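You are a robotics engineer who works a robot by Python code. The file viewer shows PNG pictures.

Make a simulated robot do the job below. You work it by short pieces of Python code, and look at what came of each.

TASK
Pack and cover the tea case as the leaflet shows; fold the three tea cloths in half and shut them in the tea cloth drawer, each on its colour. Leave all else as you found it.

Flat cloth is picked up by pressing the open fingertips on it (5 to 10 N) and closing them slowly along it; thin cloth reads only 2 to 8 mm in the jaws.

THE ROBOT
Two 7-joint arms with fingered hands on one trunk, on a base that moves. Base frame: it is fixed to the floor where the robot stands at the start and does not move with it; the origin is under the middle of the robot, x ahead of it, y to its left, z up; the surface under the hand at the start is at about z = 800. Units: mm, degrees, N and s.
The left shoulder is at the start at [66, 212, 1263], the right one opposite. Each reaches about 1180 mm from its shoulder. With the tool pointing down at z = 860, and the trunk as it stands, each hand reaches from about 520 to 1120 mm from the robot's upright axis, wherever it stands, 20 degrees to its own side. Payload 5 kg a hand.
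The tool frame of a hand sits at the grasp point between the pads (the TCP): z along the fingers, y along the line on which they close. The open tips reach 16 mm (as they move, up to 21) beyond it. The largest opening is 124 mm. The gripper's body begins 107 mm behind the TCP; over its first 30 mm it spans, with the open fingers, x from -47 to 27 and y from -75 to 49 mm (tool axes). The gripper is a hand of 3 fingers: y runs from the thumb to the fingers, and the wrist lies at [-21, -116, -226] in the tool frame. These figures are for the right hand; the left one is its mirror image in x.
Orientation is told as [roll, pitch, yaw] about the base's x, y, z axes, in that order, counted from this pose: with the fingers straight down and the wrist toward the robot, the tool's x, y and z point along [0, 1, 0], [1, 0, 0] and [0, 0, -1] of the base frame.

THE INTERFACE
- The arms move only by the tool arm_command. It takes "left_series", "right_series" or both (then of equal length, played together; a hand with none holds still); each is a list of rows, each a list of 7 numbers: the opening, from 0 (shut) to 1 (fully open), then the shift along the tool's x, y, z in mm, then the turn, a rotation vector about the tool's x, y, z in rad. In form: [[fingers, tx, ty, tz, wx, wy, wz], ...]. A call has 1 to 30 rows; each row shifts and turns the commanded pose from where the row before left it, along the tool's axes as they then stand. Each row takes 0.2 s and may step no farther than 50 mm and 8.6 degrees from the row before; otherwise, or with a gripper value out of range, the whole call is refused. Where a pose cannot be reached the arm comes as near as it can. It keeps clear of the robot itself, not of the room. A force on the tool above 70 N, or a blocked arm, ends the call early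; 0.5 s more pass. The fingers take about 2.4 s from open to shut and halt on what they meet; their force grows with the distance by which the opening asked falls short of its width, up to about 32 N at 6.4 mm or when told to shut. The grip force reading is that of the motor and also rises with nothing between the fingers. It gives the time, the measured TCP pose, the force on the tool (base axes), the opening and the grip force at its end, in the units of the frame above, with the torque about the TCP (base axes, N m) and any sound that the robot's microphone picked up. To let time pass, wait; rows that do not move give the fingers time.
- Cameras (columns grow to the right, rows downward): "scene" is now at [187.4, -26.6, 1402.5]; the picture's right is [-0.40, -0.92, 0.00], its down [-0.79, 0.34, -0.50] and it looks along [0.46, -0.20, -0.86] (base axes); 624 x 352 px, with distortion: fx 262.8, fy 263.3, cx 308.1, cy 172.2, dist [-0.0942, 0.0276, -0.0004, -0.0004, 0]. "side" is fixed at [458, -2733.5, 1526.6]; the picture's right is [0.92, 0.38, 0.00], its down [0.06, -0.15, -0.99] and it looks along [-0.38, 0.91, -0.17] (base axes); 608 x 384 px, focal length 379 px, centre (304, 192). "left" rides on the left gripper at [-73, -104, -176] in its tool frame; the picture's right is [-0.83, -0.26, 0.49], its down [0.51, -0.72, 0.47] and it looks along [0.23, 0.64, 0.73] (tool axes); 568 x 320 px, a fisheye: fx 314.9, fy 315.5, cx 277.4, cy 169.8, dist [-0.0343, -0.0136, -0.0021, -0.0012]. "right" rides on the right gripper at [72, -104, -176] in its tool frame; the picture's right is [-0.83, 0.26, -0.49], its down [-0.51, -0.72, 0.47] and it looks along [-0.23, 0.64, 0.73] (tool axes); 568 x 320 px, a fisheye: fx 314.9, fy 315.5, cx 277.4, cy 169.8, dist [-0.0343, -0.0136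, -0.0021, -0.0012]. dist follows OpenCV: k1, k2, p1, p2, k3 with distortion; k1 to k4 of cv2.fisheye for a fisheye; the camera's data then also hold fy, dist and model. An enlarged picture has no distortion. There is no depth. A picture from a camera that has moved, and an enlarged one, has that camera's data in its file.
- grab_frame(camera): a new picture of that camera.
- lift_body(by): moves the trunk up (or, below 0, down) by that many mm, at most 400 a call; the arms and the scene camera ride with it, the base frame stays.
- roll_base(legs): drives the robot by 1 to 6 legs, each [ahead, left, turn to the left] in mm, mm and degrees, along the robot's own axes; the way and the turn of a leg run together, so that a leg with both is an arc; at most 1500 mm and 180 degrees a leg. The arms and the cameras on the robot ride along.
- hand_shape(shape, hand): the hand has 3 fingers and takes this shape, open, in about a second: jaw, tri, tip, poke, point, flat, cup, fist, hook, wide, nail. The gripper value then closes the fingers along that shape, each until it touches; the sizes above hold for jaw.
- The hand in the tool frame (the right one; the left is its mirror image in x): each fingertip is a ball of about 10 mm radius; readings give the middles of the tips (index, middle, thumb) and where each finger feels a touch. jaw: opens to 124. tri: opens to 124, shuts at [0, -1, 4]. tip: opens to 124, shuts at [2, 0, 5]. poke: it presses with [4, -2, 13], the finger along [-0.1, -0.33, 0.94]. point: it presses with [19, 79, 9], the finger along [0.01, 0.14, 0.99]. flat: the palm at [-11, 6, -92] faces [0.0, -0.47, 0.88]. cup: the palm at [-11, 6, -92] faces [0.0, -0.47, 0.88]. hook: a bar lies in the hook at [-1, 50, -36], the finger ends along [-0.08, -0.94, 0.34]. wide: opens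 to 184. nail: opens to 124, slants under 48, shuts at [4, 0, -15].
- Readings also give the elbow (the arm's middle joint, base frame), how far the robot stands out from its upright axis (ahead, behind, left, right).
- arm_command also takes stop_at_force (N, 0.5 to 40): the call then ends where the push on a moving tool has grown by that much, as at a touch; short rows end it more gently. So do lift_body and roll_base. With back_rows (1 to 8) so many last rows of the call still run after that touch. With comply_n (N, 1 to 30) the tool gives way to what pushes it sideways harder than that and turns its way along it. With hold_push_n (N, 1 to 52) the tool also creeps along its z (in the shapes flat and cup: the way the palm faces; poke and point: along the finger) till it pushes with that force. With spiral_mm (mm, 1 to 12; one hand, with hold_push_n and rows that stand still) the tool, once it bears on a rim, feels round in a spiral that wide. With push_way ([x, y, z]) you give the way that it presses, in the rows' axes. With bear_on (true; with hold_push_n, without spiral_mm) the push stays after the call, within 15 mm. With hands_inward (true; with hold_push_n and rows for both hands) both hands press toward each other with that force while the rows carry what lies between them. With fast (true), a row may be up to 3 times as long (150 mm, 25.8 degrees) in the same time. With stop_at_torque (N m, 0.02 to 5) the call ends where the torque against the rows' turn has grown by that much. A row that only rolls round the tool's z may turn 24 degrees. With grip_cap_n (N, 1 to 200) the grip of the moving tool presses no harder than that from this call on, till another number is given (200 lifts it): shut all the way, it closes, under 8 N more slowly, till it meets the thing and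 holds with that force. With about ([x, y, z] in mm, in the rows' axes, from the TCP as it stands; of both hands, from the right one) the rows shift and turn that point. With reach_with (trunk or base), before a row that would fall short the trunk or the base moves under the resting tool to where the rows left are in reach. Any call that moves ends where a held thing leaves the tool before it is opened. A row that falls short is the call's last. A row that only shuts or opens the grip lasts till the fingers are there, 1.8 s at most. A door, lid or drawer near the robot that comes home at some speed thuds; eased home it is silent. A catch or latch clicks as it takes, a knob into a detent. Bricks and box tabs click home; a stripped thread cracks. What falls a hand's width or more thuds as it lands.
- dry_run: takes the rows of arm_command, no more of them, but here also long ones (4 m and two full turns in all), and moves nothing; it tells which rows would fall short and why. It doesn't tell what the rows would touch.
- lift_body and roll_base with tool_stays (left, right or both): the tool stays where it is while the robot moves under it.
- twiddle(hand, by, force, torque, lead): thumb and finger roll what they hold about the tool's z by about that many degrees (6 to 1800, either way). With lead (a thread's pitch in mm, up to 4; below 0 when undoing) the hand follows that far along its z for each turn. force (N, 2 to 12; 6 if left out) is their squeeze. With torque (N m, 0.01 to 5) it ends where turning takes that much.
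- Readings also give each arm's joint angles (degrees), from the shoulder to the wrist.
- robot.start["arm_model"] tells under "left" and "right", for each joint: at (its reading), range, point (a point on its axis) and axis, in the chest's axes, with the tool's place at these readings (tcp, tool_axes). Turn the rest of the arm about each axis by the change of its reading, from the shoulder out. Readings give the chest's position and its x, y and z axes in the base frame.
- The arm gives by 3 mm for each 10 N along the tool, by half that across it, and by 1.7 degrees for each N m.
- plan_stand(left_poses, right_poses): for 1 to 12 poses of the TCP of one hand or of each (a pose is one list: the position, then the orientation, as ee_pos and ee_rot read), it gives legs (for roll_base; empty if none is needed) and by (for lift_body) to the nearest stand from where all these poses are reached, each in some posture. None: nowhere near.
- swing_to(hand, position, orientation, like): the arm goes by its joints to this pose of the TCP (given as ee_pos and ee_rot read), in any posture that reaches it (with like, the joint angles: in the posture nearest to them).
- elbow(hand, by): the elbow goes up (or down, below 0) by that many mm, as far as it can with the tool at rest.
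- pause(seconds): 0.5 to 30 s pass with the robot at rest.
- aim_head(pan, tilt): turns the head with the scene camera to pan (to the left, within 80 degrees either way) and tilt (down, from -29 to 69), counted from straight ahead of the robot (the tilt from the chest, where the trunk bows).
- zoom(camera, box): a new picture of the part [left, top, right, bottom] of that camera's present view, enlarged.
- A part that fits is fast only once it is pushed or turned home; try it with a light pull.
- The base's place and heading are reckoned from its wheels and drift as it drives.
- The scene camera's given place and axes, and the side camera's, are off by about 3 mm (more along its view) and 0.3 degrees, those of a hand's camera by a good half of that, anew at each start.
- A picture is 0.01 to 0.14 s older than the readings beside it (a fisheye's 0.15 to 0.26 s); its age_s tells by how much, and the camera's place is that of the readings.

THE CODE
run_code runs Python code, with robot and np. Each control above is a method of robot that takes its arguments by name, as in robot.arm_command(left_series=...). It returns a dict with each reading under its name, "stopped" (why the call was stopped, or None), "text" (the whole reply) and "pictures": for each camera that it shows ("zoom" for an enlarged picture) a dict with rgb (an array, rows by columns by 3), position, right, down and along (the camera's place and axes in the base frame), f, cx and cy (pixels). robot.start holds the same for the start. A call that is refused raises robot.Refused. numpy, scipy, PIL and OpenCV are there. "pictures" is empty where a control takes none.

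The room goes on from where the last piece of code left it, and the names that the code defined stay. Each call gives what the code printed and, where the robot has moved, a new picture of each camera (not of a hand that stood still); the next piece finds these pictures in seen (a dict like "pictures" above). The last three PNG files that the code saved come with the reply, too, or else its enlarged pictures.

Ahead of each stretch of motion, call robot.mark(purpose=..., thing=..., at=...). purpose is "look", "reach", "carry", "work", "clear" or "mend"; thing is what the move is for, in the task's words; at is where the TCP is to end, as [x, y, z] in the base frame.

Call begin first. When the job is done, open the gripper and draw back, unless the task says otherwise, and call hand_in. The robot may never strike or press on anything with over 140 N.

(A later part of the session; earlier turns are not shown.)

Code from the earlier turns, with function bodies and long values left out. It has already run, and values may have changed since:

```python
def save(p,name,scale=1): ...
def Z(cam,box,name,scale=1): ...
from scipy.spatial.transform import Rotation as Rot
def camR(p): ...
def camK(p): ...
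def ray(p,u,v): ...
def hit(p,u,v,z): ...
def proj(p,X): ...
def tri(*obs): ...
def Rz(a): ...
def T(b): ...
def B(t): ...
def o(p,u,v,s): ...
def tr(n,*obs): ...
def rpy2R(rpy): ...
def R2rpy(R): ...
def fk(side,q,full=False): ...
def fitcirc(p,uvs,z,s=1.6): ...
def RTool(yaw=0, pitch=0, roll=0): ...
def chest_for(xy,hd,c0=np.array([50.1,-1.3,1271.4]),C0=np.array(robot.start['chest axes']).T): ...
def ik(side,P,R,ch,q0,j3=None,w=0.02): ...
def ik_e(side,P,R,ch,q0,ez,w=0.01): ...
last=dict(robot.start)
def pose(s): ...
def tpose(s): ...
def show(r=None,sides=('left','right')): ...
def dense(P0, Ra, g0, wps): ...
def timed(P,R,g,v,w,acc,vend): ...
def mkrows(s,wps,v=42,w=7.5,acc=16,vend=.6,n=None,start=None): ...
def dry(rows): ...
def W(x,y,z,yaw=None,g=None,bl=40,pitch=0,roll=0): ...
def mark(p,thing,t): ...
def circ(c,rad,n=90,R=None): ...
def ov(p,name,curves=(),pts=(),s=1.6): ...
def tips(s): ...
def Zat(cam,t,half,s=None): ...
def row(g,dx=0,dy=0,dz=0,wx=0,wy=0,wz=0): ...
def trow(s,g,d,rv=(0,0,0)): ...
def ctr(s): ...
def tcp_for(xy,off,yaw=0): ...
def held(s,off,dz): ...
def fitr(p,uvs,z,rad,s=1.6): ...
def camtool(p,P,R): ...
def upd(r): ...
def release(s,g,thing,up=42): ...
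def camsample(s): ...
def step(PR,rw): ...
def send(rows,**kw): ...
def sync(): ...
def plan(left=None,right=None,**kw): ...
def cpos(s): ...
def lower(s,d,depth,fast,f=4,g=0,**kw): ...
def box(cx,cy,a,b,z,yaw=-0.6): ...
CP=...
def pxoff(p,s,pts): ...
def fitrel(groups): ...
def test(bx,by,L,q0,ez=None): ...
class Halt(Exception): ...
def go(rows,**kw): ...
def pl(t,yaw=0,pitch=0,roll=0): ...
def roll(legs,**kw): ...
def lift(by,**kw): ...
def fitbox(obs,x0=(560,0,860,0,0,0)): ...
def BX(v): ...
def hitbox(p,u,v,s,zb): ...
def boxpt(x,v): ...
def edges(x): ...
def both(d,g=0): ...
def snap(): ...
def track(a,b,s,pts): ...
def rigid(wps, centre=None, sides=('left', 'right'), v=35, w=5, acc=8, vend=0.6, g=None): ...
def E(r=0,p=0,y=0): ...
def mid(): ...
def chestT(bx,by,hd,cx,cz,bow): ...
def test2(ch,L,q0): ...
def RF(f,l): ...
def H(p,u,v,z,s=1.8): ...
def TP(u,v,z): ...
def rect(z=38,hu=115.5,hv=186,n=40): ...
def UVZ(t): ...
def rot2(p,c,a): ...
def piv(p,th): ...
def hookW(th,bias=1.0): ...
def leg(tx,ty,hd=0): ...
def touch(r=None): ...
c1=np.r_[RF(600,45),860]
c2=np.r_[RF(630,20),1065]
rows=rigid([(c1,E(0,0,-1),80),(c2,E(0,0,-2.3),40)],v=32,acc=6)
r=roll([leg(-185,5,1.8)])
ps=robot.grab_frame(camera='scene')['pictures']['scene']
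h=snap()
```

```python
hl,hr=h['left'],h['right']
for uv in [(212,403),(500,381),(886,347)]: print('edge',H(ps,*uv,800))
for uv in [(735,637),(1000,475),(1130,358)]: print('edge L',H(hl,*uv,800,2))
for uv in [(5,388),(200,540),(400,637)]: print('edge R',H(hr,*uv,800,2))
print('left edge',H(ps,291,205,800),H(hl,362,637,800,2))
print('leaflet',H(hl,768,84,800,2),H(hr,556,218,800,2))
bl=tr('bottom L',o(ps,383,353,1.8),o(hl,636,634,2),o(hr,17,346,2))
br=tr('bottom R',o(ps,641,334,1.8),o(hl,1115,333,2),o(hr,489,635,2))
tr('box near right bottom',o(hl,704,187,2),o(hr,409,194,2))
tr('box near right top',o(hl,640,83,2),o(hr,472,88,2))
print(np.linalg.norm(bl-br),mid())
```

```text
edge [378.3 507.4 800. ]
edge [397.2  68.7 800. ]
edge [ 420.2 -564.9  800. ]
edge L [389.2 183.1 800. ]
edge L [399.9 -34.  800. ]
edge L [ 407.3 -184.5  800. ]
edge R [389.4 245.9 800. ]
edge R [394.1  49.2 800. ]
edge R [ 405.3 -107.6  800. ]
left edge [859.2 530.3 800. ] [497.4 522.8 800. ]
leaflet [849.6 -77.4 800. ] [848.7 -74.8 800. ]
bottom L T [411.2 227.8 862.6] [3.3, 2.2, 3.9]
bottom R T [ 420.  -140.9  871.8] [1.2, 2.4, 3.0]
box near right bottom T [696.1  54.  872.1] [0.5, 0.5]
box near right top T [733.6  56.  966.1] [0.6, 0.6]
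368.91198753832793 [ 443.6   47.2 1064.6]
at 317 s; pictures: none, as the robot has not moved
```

```python
piv0=np.array([415.5,43.3,864.7]); 
print(mid(),np.mean([tpose(s)[0] for s in ('left','right')],0))
piv0c=piv0+mid()-np.mean([tpose(s)[0] for s in ('left','right')],0)
mark('mend','tray',(596,22,1000))
rows=rigid([((500,30,850),E(.3,0,.4),40),((568,20,815),E(.5,0,.7),10),((568,20,807),E(.5,0,.7))],centre=piv0c,v=25,acc=5)
r=go(rows); show(r)
r=send(both([(0,0,-2)]*7),stop_at_force=3); show(r); touch()
```

```text
[ 443.6   47.2 1064.6] [ 443.6   47.2 1064.6]
   t: 320.8
   left joints allow a turn about the tool's z of: [210.0, -120.0]
   right joints allow a turn about the tool's z of: [140.0, -210.0]
left T [ 591.3  139.1 1005.1] [0.4 2.5 2.8] w 23.7 grip 31.9 F [-0.7  1.7 -6.9] Tq [ 3. -6. -4.] elb [ 228.  463. 1047.] q [ 81.  32. -48. 106.  37. -96.  49.]
right T [ 599.   -94.1 1010.7] [0.1 3.2 2.7] w 23.9 grip 32.2 F [-0.1 -1.3 -8.4] Tq [  2. -11.  -7.] elb [ 252. -455. 1083.] q [ 85.  37. -53. 106.  43. -92.  50.]
STOPPED stopped in row 6 (left hand): the force on the tool changed by as much as was asked; the commanded pose now lies on the row's line, as far along as the tool got
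   t: 322.5
   left joints allow a turn about the tool's z of: [210.0, -120.0]
   right joints allow a turn about the tool's z of: [140.0, -210.0]
   stopped in row 6 (left hand): the force on the tool changed by as much as was asked; the commanded pose now lies on the row's line, as far along as the tool got
left T [589.4 139.4 999.9] [0.4 2.5 2.7] w 23.7 grip 32.3 F [-0.7 -0.4 -6.6] Tq [-0. -3. -6.] elb [ 227.  466. 1044.] q [ 80.  32. -48. 106.  36. -96.  49.]
right T [ 597.9  -95.3 1002.9] [0.2 3.2 2.7] w 23.9 grip 32.4 F [ 0.8 -0.2 -5.9] Tq [  0. -10.  -5.] elb [ 250. -454. 1077.] q [ 85.  37. -53. 106.  43. -91.  50.]
left touch [[-8.2, 13.2, 5.1], [16.2, 14.7, 4.2], [0.0, -22.2, 4.1]]
right touch [[7.7, 14.4, 5.4], [-16.1, 15.2, 5.1], [0.5, -21.5, 4.1]]
at 322 s; pictures: scene, right, left, side
```

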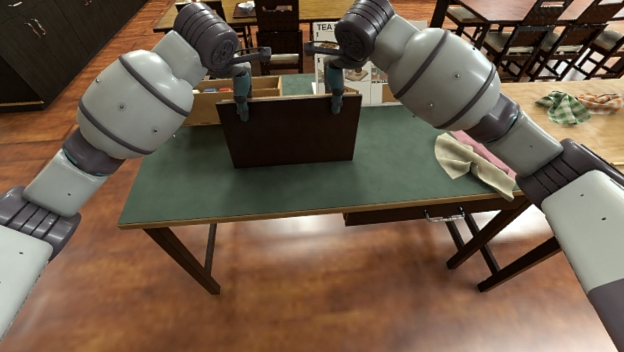

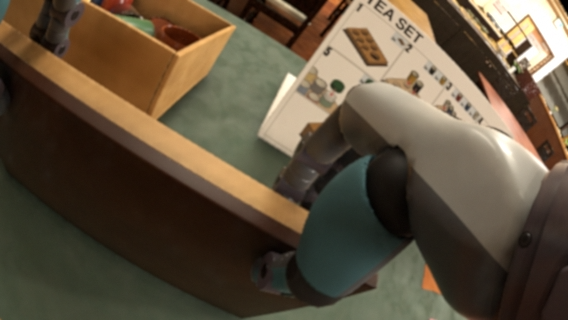

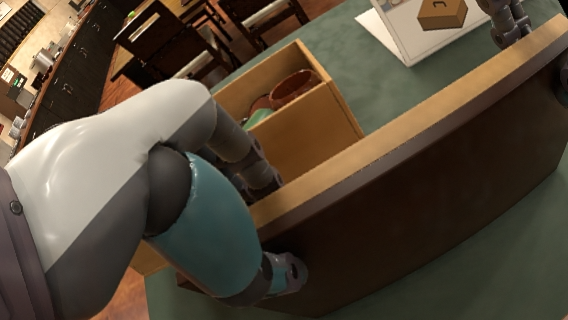

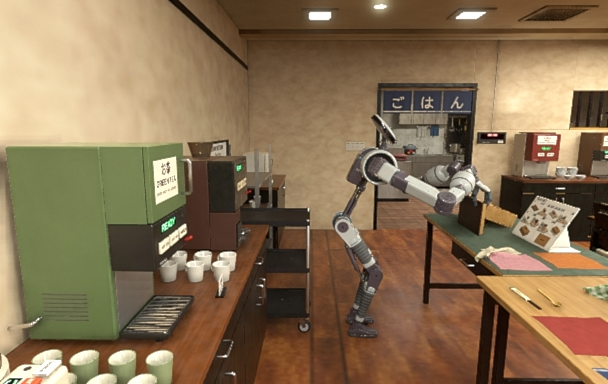

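```python
ya=2.4; ax=np.array([-np.sin(np.radians(ya)),np.cos(np.radians(ya)),0])
def RA(a,ax=ax): return Rot.from_rotvec(np.radians(a)*np.array(ax)).as_matrix()
pv=mid()-np.array([28,1,200.]); print(pv)
wps=[((pv[0],pv[1],pv[2]-min(2.5,2.5*a/10)*(1 if a<60 else (88-a)/28*.6+.4)),RA(-a),1) for a in range(8,89,8)]
rows=rigid(wps,centre=pv,w=4,acc=5)
dry(rows)
```

```text
[565.6  21.  801.4]
{'left': 30, 'right': 30} every row is in reach
left fingertips at the last pose, as now bent (base frame): [[302.0, 250.0, 854.0], [292.0, 271.0, 855.0], [295.0, 255.0, 805.0]]
right fingertips at the last pose, as now bent (base frame): [[388.0, 48.0, 854.0], [398.0, 26.0, 855.0], [386.0, 39.0, 806.0]]
at 322 s; pictures: scene, side
```

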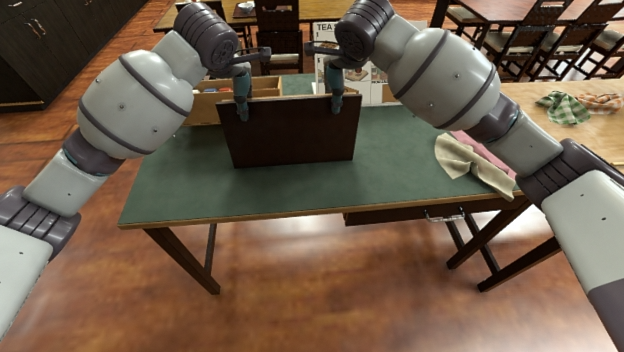

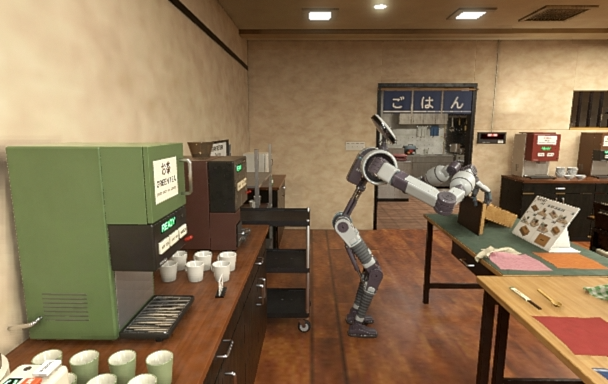

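```python
mark('mend','tray',(365,13,822))
r=go(rows); show(r)
r=send(both([(0,0,-2)]*8),stop_at_force=3); show(r); touch()
zs=Zat('scene',(450,20,830),110); save(zs,'zs.png',1.8)
```

```text
t: 328.8
   left joints allow a turn about the tool's z of: [210.0, -100.0]
   right joints allow a turn about the tool's z of: [110.0, -220.0]
left T [364.2 131.9 836.6] [  0.1 -85.4   2.8] w 24.6 grip 32.1 F [ 1.9 -1.  -4.7] Tq [-4. -6.  1.] elb [-41. 517. 896.] q [  38.   42.  -74.  110. -102.  -84.  114.]
right T [ 370.4 -103.6  835.7] [ -1.7 -84.8   4.2] w 23.8 grip 32.1 F [-1.8  1.  -2.7] Tq [ 4. -9. -2.] elb [ -10. -514.  914.] q [  38.   45.  -74.  111. -102.  -83.  118.]
STOPPED stopped in row 3 (left hand): the force on the tool changed by as much as was asked; the commanded pose now lies on the row's line, as far along as the tool got
   t: 329.9
   left joints allow a turn about the tool's z of: [210.0, -100.0]
   right joints allow a turn about the tool's z of: [110.0, -220.0]
   stopped in row 3 (left hand): the force on the tool changed by as much as was asked; the commanded pose now lies on the row's line, as far along as the tool got
left T [365.4 131.  835.1] [  0.1 -85.5   2.9] w 24.6 grip 32.1 F [-0.5  1.  -3.6] Tq [-2. -8.  2.] elb [-41. 518. 895.] q [  38.   42.  -74.  110. -102.  -84.  115.]
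right T [ 370.1 -103.   833. ] [ -1.7 -85.    4.1] w 23.8 grip 31.8 F [ 0.1 -0.4 -3.5] Tq [  0. -16.   1.] elb [  -7. -512.  915.] q [  39.   45.  -75.  110. -102.  -83.  118.]
left touch [[-8.7, 11.9, 5.2], [16.4, 12.0, 3.9], [-0.4, -24.7, 4.1]]
right touch [[7.9, 13.0, 4.7], [-15.4, 13.5, 5.1], [-0.6, -21.7, 4.3]]
at 330 s; pictures: scene, right, left, side, zs.png
```

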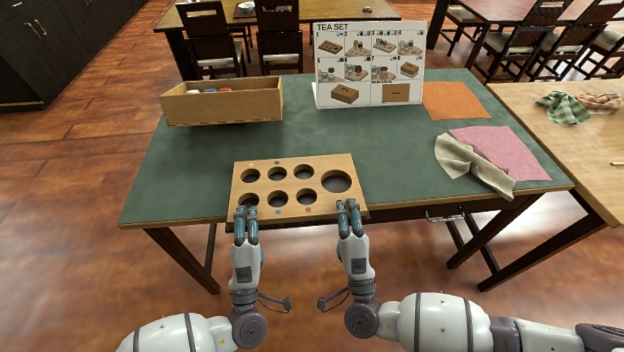

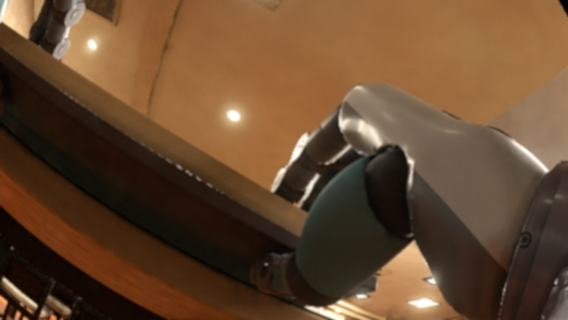

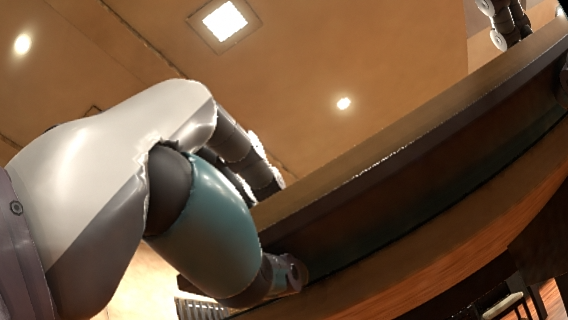

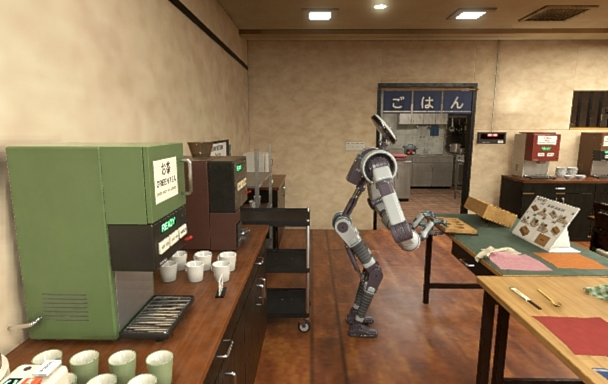

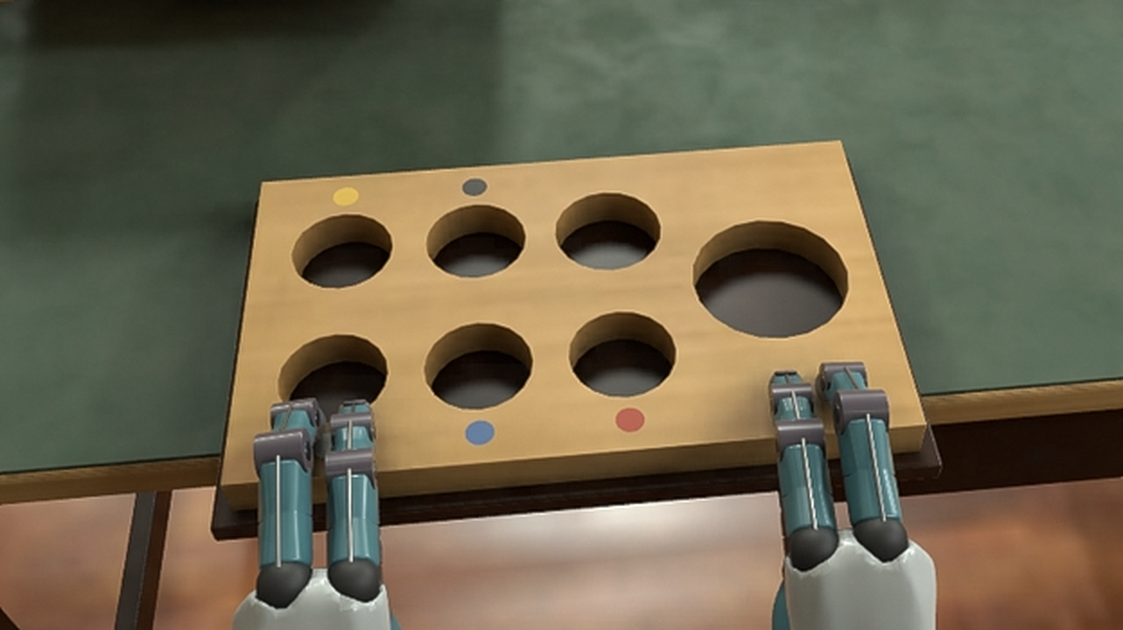

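```python
r=go({'left':[trow('left',0,(0,0,-3),(0,-1,0))]*3+[trow('left',0,(0,0,-2.5)),row(0),row(0)],'right':[trow('right',0,(0,0,-3),(0,-1,0))]*3+[trow('right',0,(0,0,-1.5)),row(0),row(0)]}); show(r); touch()
```

```text
t: 331.3
   left joints allow a turn about the tool's z of: [210.0, -90.0]
   right joints allow a turn about the tool's z of: [90.0, -220.0]
left T [364.3 131.6 825.1] [ -2.7 -88.5   5.5] w 24.5 grip 32.1 F [-0.9  0.8 -1.3] Tq [-12.  -8.   1.] elb [-38. 510. 890.] q [  38.   41.  -74.  106. -106.  -86.  117.]
right T [ 371.1 -103.7  823.5] [-14.  -87.7  16.7] w 24.5 grip 31.9 F [-1.1 -0.1 -5.7] Tq [  3. -12.   4.] elb [  -5. -506.  907.] q [  39.   44.  -75.  107. -105.  -85.  120.]
left touch [[-7.8, 13.5, 5.0], [16.6, 13.1, 3.6], [0.2, -22.9, 3.7]]
right touch [[8.2, 14.3, 4.8], [-16.7, 13.6, 3.8], [0.5, -21.7, 4.1]]
at 331 s; pictures: scene, right, left, side
```

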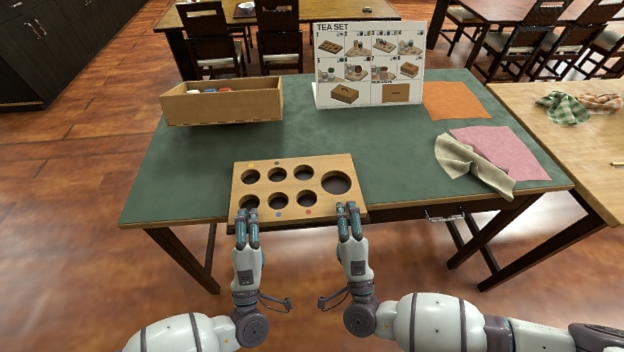

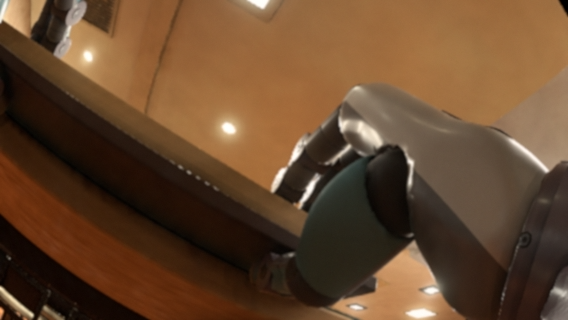

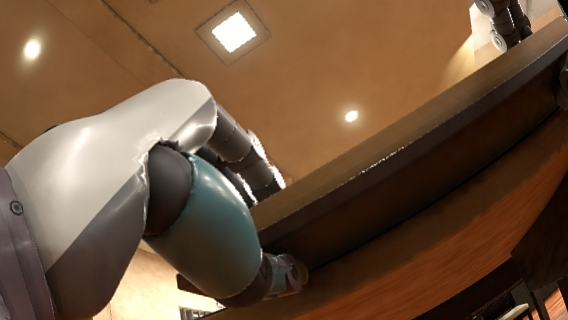

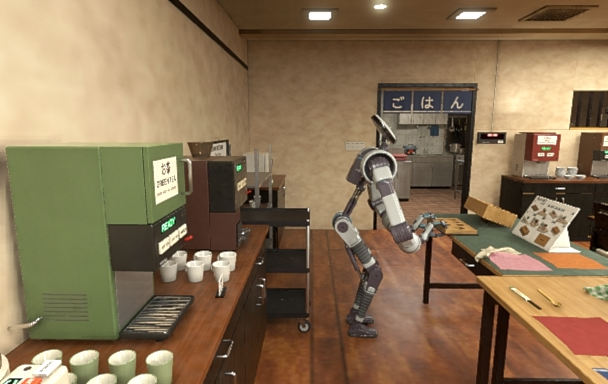

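```python
r=go(both([(0,0,-3),(0,0,0),(0,0,0)])); show(r)
mark('clear','tray',(320,14,825))
r=send({'left':[row(.47)],'right':[row(.47)]}); show(r); touch()
```

```text
t: 332.0
   left joints allow a turn about the tool's z of: [260.0, -80.0]
   right joints allow a turn about the tool's z of: [80.0, -220.0]
left T [363.4 130.6 823.8] [-14.6 -88.9  17.2] w 24.3 grip 31.9 F [-0.  -0.1  3.4] Tq [ -7. -16.   2.] elb [-39. 510. 890.] q [  38.   40.  -74.  105. -106.  -86.  118.]
right T [ 372.  -102.5  822.6] [-15.1 -88.   17.7] w 24.6 grip 31.8 F [-0.5 -0.5  0.9] Tq [ -2. -17.   5.] elb [  -7. -504.  909.] q [  39.   44.  -75.  106. -105.  -85.  120.]
   t: 335.4
   left joints allow a turn about the tool's z of: [260.0, -90.0]
   right joints allow a turn about the tool's z of: [90.0, -220.0]
left T [364.6 131.5 821.2] [  4.7 -88.5  -1.9] w 57.4 grip 0.0 F [ 0.6 -0.2 -0.5] Tq [-1. -1. -2.] elb [-39. 509. 886.] q [  38.   40.  -74.  106. -106.  -86.  117.]
right T [ 372.7 -103.   822. ] [-12.1 -87.8  14.9] w 57.1 grip 0.0 F [-0.2  0.3  0.3] Tq [-2. -2. -7.] elb [ -10. -503.  906.] q [  39.   44.  -75.  106. -105.  -85.  120.]
left touch [[-8.2, 12.9, 5.0], [15.4, 13.7, 3.8], [-0.2, -23.4, 4.2]]
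right touch [[8.1, 13.9, 4.8], [-17.3, 14.0, 3.9], [0.3, -21.8, 3.6]]
at 335 s; pictures: scene, right, left, side
```

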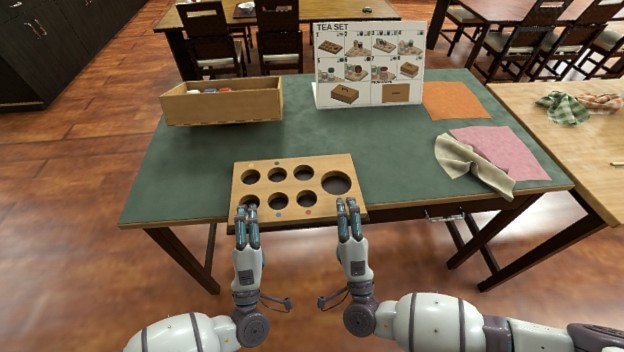

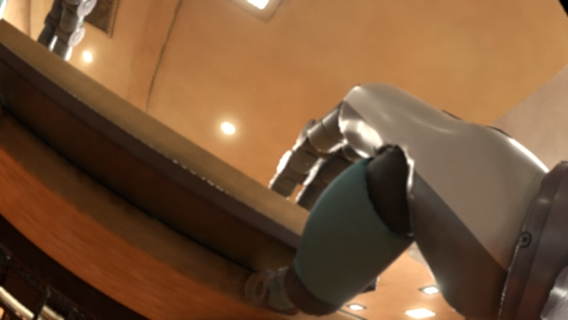

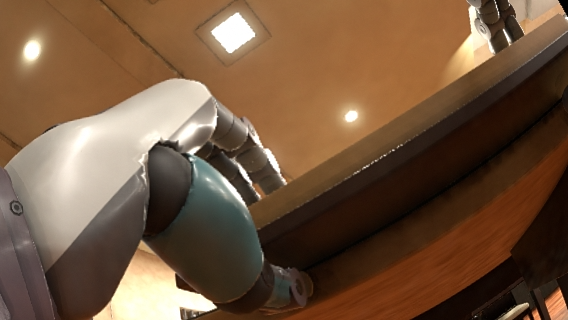

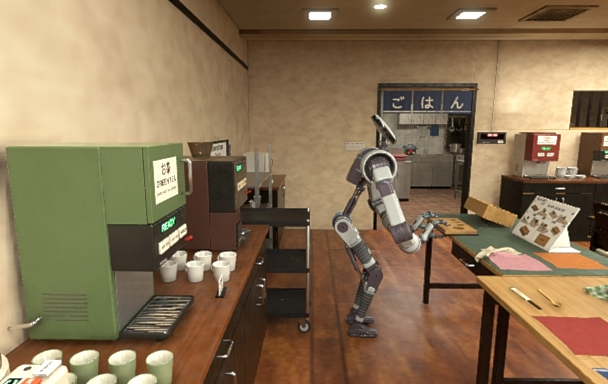

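```python
_upd0=upd
def upd(r):
    if 'left_ee_pos' in r:
        for s in ('left','right'): last.pop(s+'_touch',None)
    return _upd0(r)
sync()
rows=plan(left=[W(318,129.3,821,2.5,.47,6,pitch=-88),W(303,128.6,823,2.5,.4,6,pitch=-78),W(303,128.6,826,2.5,0.02,pitch=-45)],right=[W(326,-105,822,2.5,.47,6,pitch=-88),W(313,-105.6,823,2.5,.4,6,pitch=-78),W(313,-105.6,826,2.5,0.02,pitch=-45)],v=20,w=5)
print(len(rows['left']))
r=go(rows); show(r); touch()
zs=Zat('scene',(450,20,830),100); save(zs,'zs.png',1.8)
```

```text
13
   t: 338.4
   left joints allow a turn about the tool's z of: [290.0, -160.0]
   right joints allow a turn about the tool's z of: [160.0, -280.0]
left T [304.8 128.2 823. ] [ -0.3 -45.    2.7] w 3.7 grip 0.0 F [-0.2 -0.8  0.6] Tq [-1.  3.  2.] elb [-71. 561. 926.] q [ 34.  49. -70. 136. -58. -77.  88.]
right T [ 313.1 -104.8  822.9] [ -0.  -45.4   2.1] w 3.8 grip 0.0 F [0.2 0.6 0.2] Tq [-3.  1.  0.] elb [ -33. -561.  956.] q [ 36.  53. -72. 136. -58. -76.  91.]
left touch None
right touch None
at 338 s; pictures: scene, right, left, side, zs.png
```

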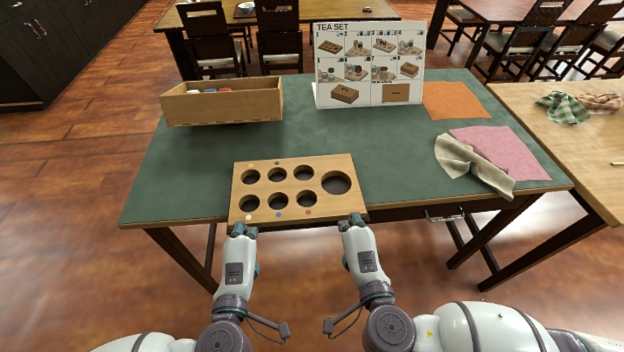

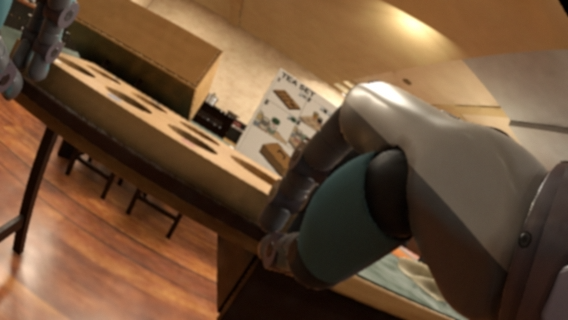

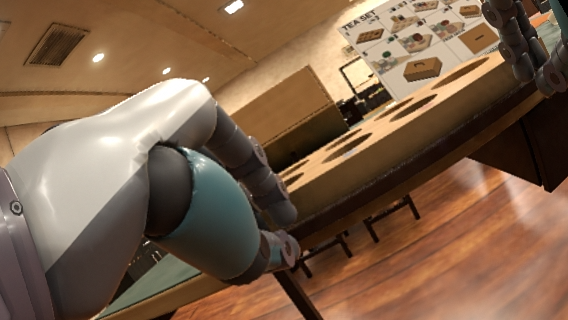

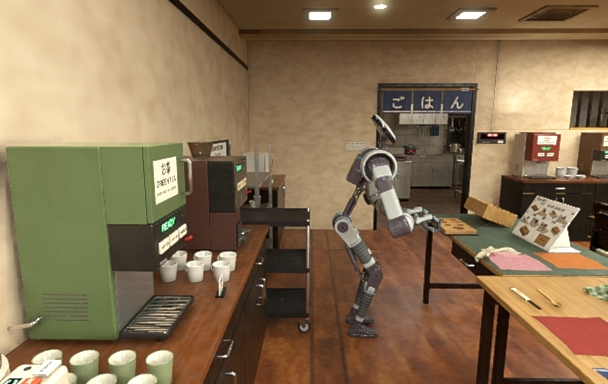

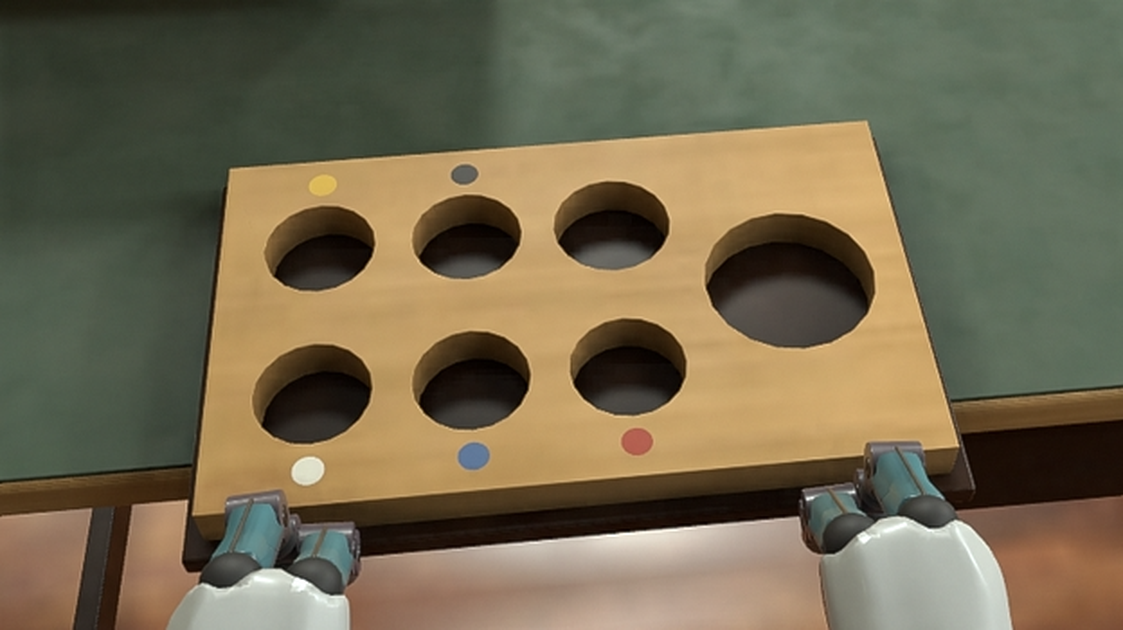

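```python
C4=np.array([H(zs,*uv,838) for uv in [(230,168),(867,121),(959,446),(195,516)]]); tc=C4.mean(0); vv=(C4[0]-C4[1]+C4[3]-C4[2]); ty=np.degrees(np.arctan2(-vv[0],vv[1])); print(C4,tc,ty)
u2=np.array([np.cos(np.radians(2.3)),np.sin(np.radians(2.3)),0])
# finger front is about 21 mm ahead of the TCP; insert face 105 mm before the centre
goalc=np.array([552,tc[1]+(552-tc[0])*u2[1],0])
tg={}
for s in ('left','right'):
    p=tpose(s)[0]; v_=(p-tc)@np.array([-u2[1],u2[0],0]); tg[s]=goalc-u2*(105+21)+v_*np.array([-u2[1],u2[0],0]); print(s,v_,tg[s])
mark('mend','tray',(*((tg['left']+tg['right'])/2)[:2],828))
rows=plan(left=[W(318,129,830,2.5,0.02,5,pitch=-45),W(*tg['left'][:2],830,2.5,.02,pitch=-45)],right=[W(327,-105,830,2.5,0.02,5,pitch=-45),W(*tg['right'][:2],830,2.5,.02,pitch=-45)],v=11,acc=4)
r=go(rows); show(r); touch()
```

```text
[[ 550.5  197.4  838. ]
 [ 565.7 -151.9  838. ]
 [ 356.3 -160.9  838. ]
 [ 340.1  187.   838. ]] [453.2  17.9 838. ] 2.5759209324291827
left 116.13524042292858 [421.4 132.9   0. ]
right -116.99691390341978 [ 430.8 -100.1    0. ]
   t: 341.8
   left joints allow a turn about the tool's z of: [310.0, -160.0]
   right joints allow a turn about the tool's z of: [160.0, -310.0]
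left T [421.8 133.8 830.6] [ -0.4 -45.3   2.8] w 1.0 grip 0.0 F [-3.   0.4  2.2] Tq [ 2. -6.  7.] elb [ -8. 544. 928.] q [ 44.  46. -65. 127. -46. -70.  86.]
right T [ 429.2 -100.5  827.8] [  0.  -45.4   2. ] w 2.8 grip 0.1 F [-3.  -0.8  1.6] Tq [-2. -3. -7.] elb [  23. -538.  953.] q [ 45.  50. -66. 127. -46. -69.  90.]
left touch [None, [15.9, 19.4, 11.8], None]
right touch [None, [-16.3, 20.9, 10.0], None]
at 342 s; pictures: scene, right, left, side
```

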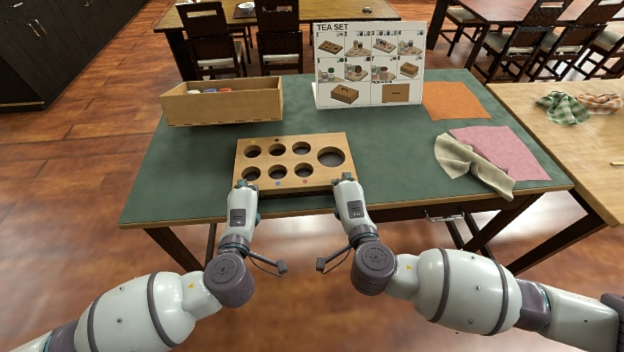

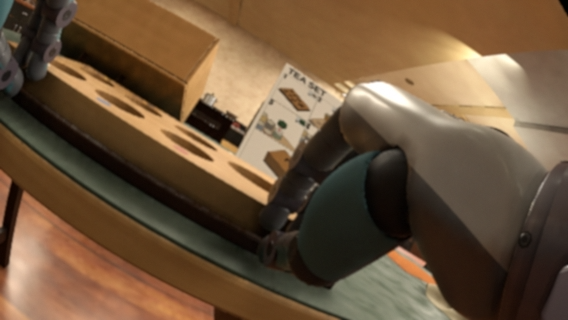

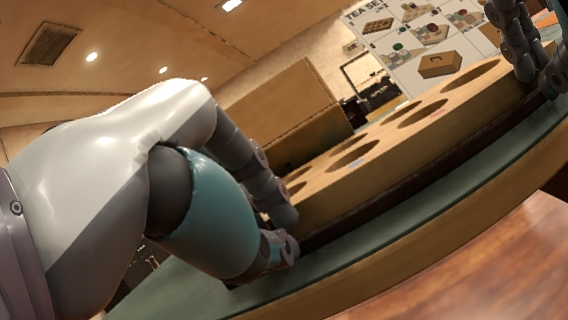

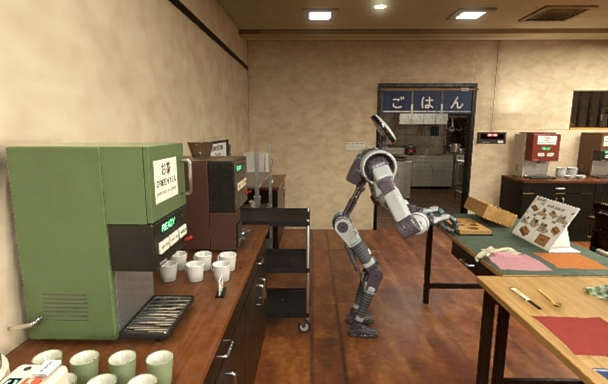

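```python
sync()
mark('mend','parts in the upturned cover',(640,300,1075))
rows=plan(left=[W(412,138,850,2.5,.1,10,pitch=-42),W(480,230,960,2,.4,80,pitch=-10),W(640,300,1075,2,.6,pitch=28)],right=[W(420,-104,850,2.5,.1,10,pitch=-42),W(490,-130,960,2,.4,80,pitch=-10),W(640,-100,1075,2,.6,pitch=28)])
dry(rows)
r=go(rows); show(r); touch()
```

```text
{'left': 13, 'right': 13} every row is in reach
left fingertips at the last pose, as now bent (base frame): [[501.0, 506.0, 1062.0], [491.0, 528.0, 1062.0], [479.0, 505.0, 1074.0]]
right fingertips at the last pose, as now bent (base frame): [[640.0, 149.0, 1064.0], [649.0, 127.0, 1063.0], [625.0, 134.0, 1076.0]]
   t: 344.9
   left joints allow a turn about the tool's z of: [90.0, -100.0]
   right joints allow a turn about the tool's z of: [100.0, -100.0]
left T [ 640.2  299.5 1073.5] [-0.2 28.3  1.9] w 57.5 grip 0.2 F [ 0.7 -1.  -0.3] Tq [-0. -1. -2.] elb [ 266.  483. 1163.] q [  98.   34.  -50.   74.   62. -106.   28.]
right T [ 642.  -100.5 1073.1] [ 0.  28.4  2.3] w 66.8 grip 0.1 F [ 0.6 -0.7 -0.6] Tq [-2. -6.  4.] elb [ 323. -379. 1174.] q [ 101.   27.  -57.   76.   64. -105.   39.]
left touch None
right touch None
at 345 s; pictures: scene, right, left, side
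```

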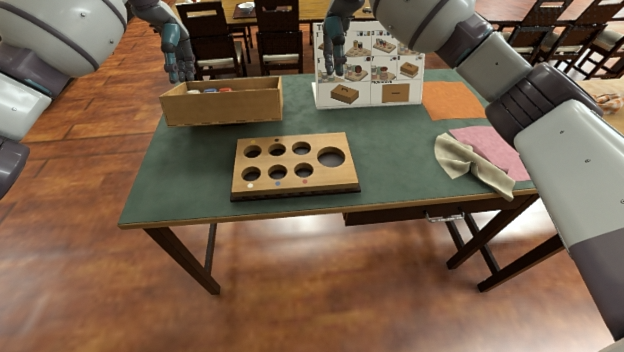

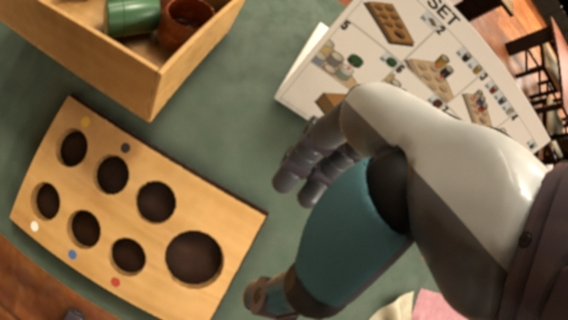

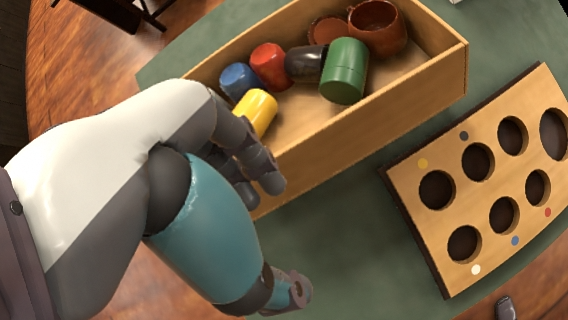

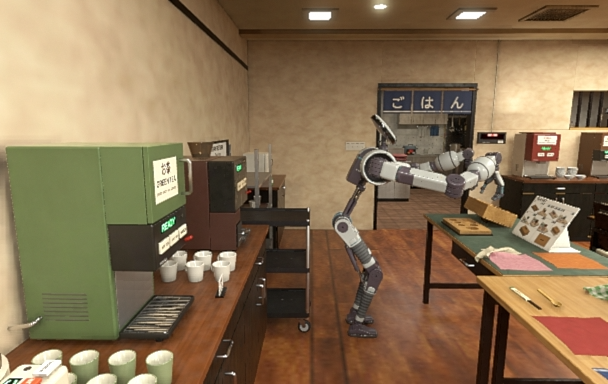

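```python
assert np.linalg.norm(last['left_contact_force'])<2 and np.linalg.norm(last['right_contact_force'])<2
mark('mend','parts in the upturned cover',(806,420,1073))
r=roll([leg(-20,130,2.3)]); show(r)
h=snap(); save(h['left'],'hl.png',2); save(h['right'],'hr.png',2)
ps=robot.grab_frame(camera='scene')['pictures']['scene']; save(ps,'sc.png',1.8)
```

```text
base T [-20.8 128.3] heading 2.75 [933.0, 260.0, 556.0, 502.0]
   t: 347.4
left T [ 800.2  430.6 1072.7] [ 0. 28.  3.] w 73.7 grip 0.0 F [0.5 0.2 0.5] Tq [2. 0. 0.] elb [ 421.  608. 1165.] q [  98.   35.  -50.   74.   62. -105.   28.]
right T [ 809.3   31.9 1073.7] [-0.  28.3  3.3] w 72.4 grip 0.0 F [-0.3 -0.4 -0.2] Tq [-1.  1.  0.] elb [ 494. -253. 1176.] q [ 101.   27.  -57.   76.   64. -105.   39.]
at 347 s; pictures: scene, right, left, side, hl.png, hr.png, sc.png
```

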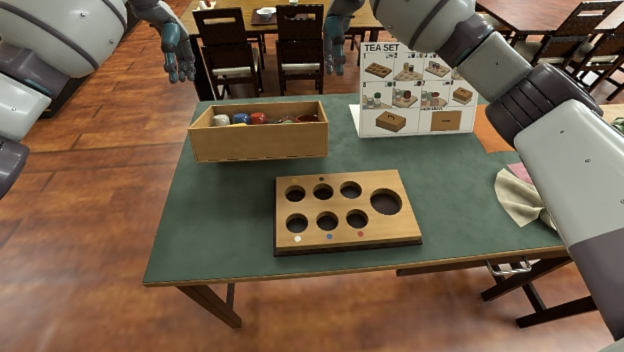

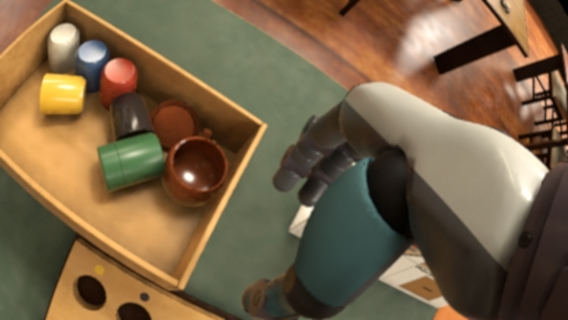

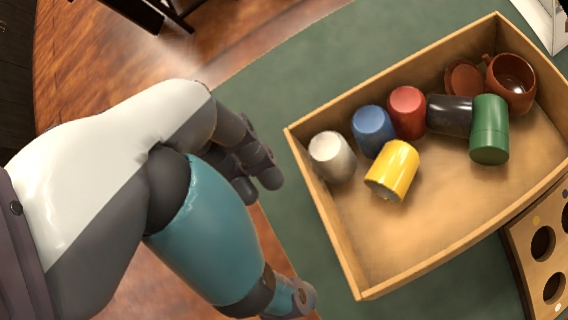

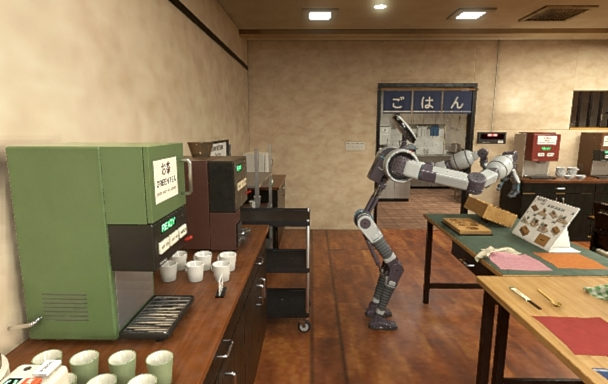

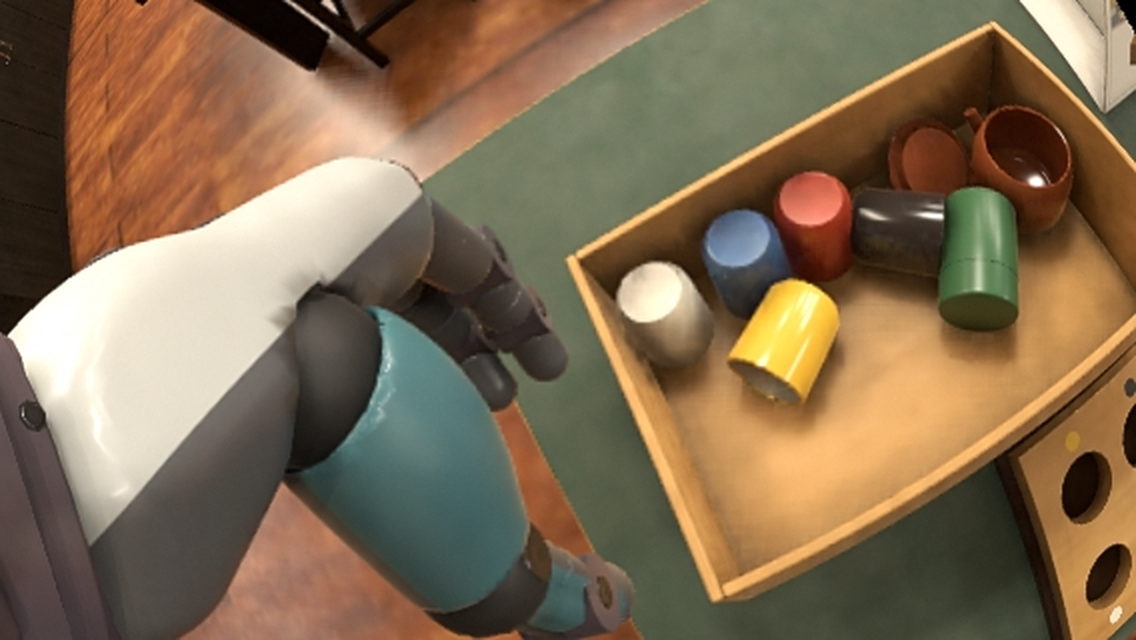

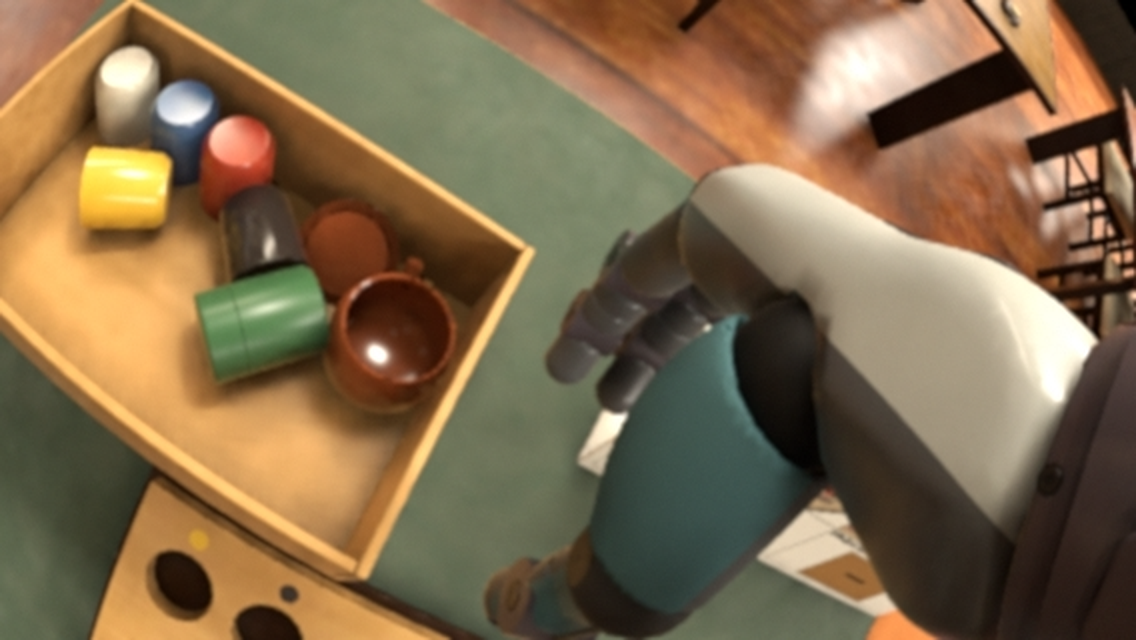

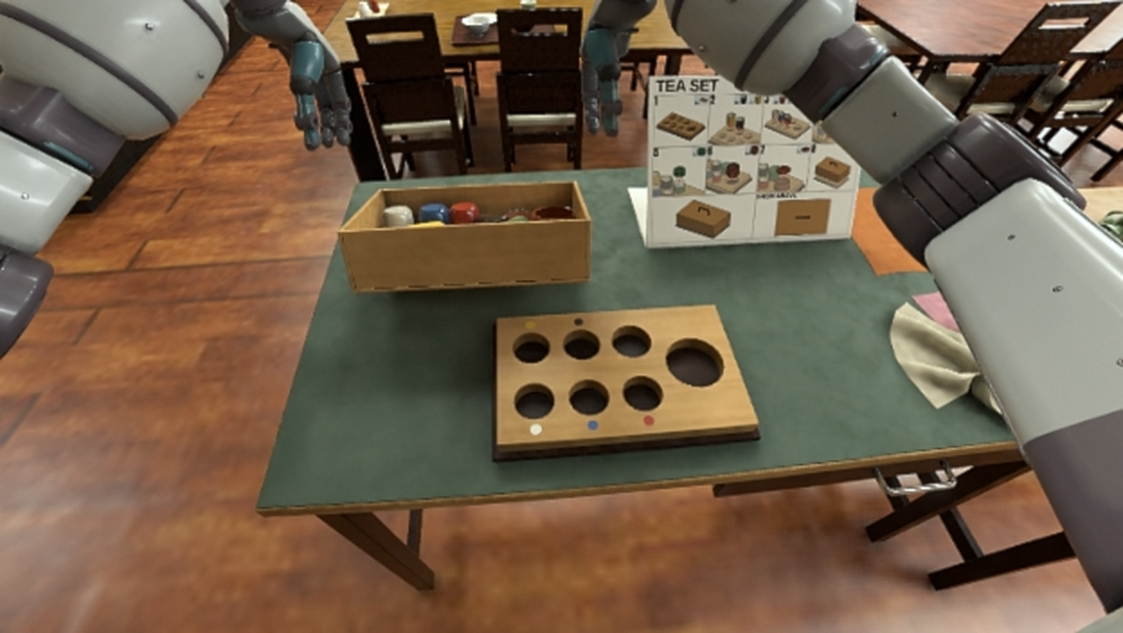

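```python
hl,hr=h['left'],h['right']
print(CP)
zl=Z('left',[285,5,560,280],'zl.png',1.6); zr=Z('right',[5,0,275,270],'zr.png',1.6)
zs=Z('scene',[262,160,432,262],'zs.png',1.8)
```

```text
{'tFL': (-112.3, 182.5, 100), 'tFR': (-112.3, -182.5, 100), 'tBR': (112.3, -182.5, 100), 'tBL': (112.3, 182.5, 100), 'bFL': (-112.3, 182.5, 0), 'bFR': (-112.3, -182.5, 0), 'hL': (0, 50, 100), 'hR': (0, -50, 100), 'bBL': (112.3, 182.5, 0), 'bBR': (112.3, -182.5, 0)}
at 347 s; pictures: zl.png, zr.png, zs.png
```

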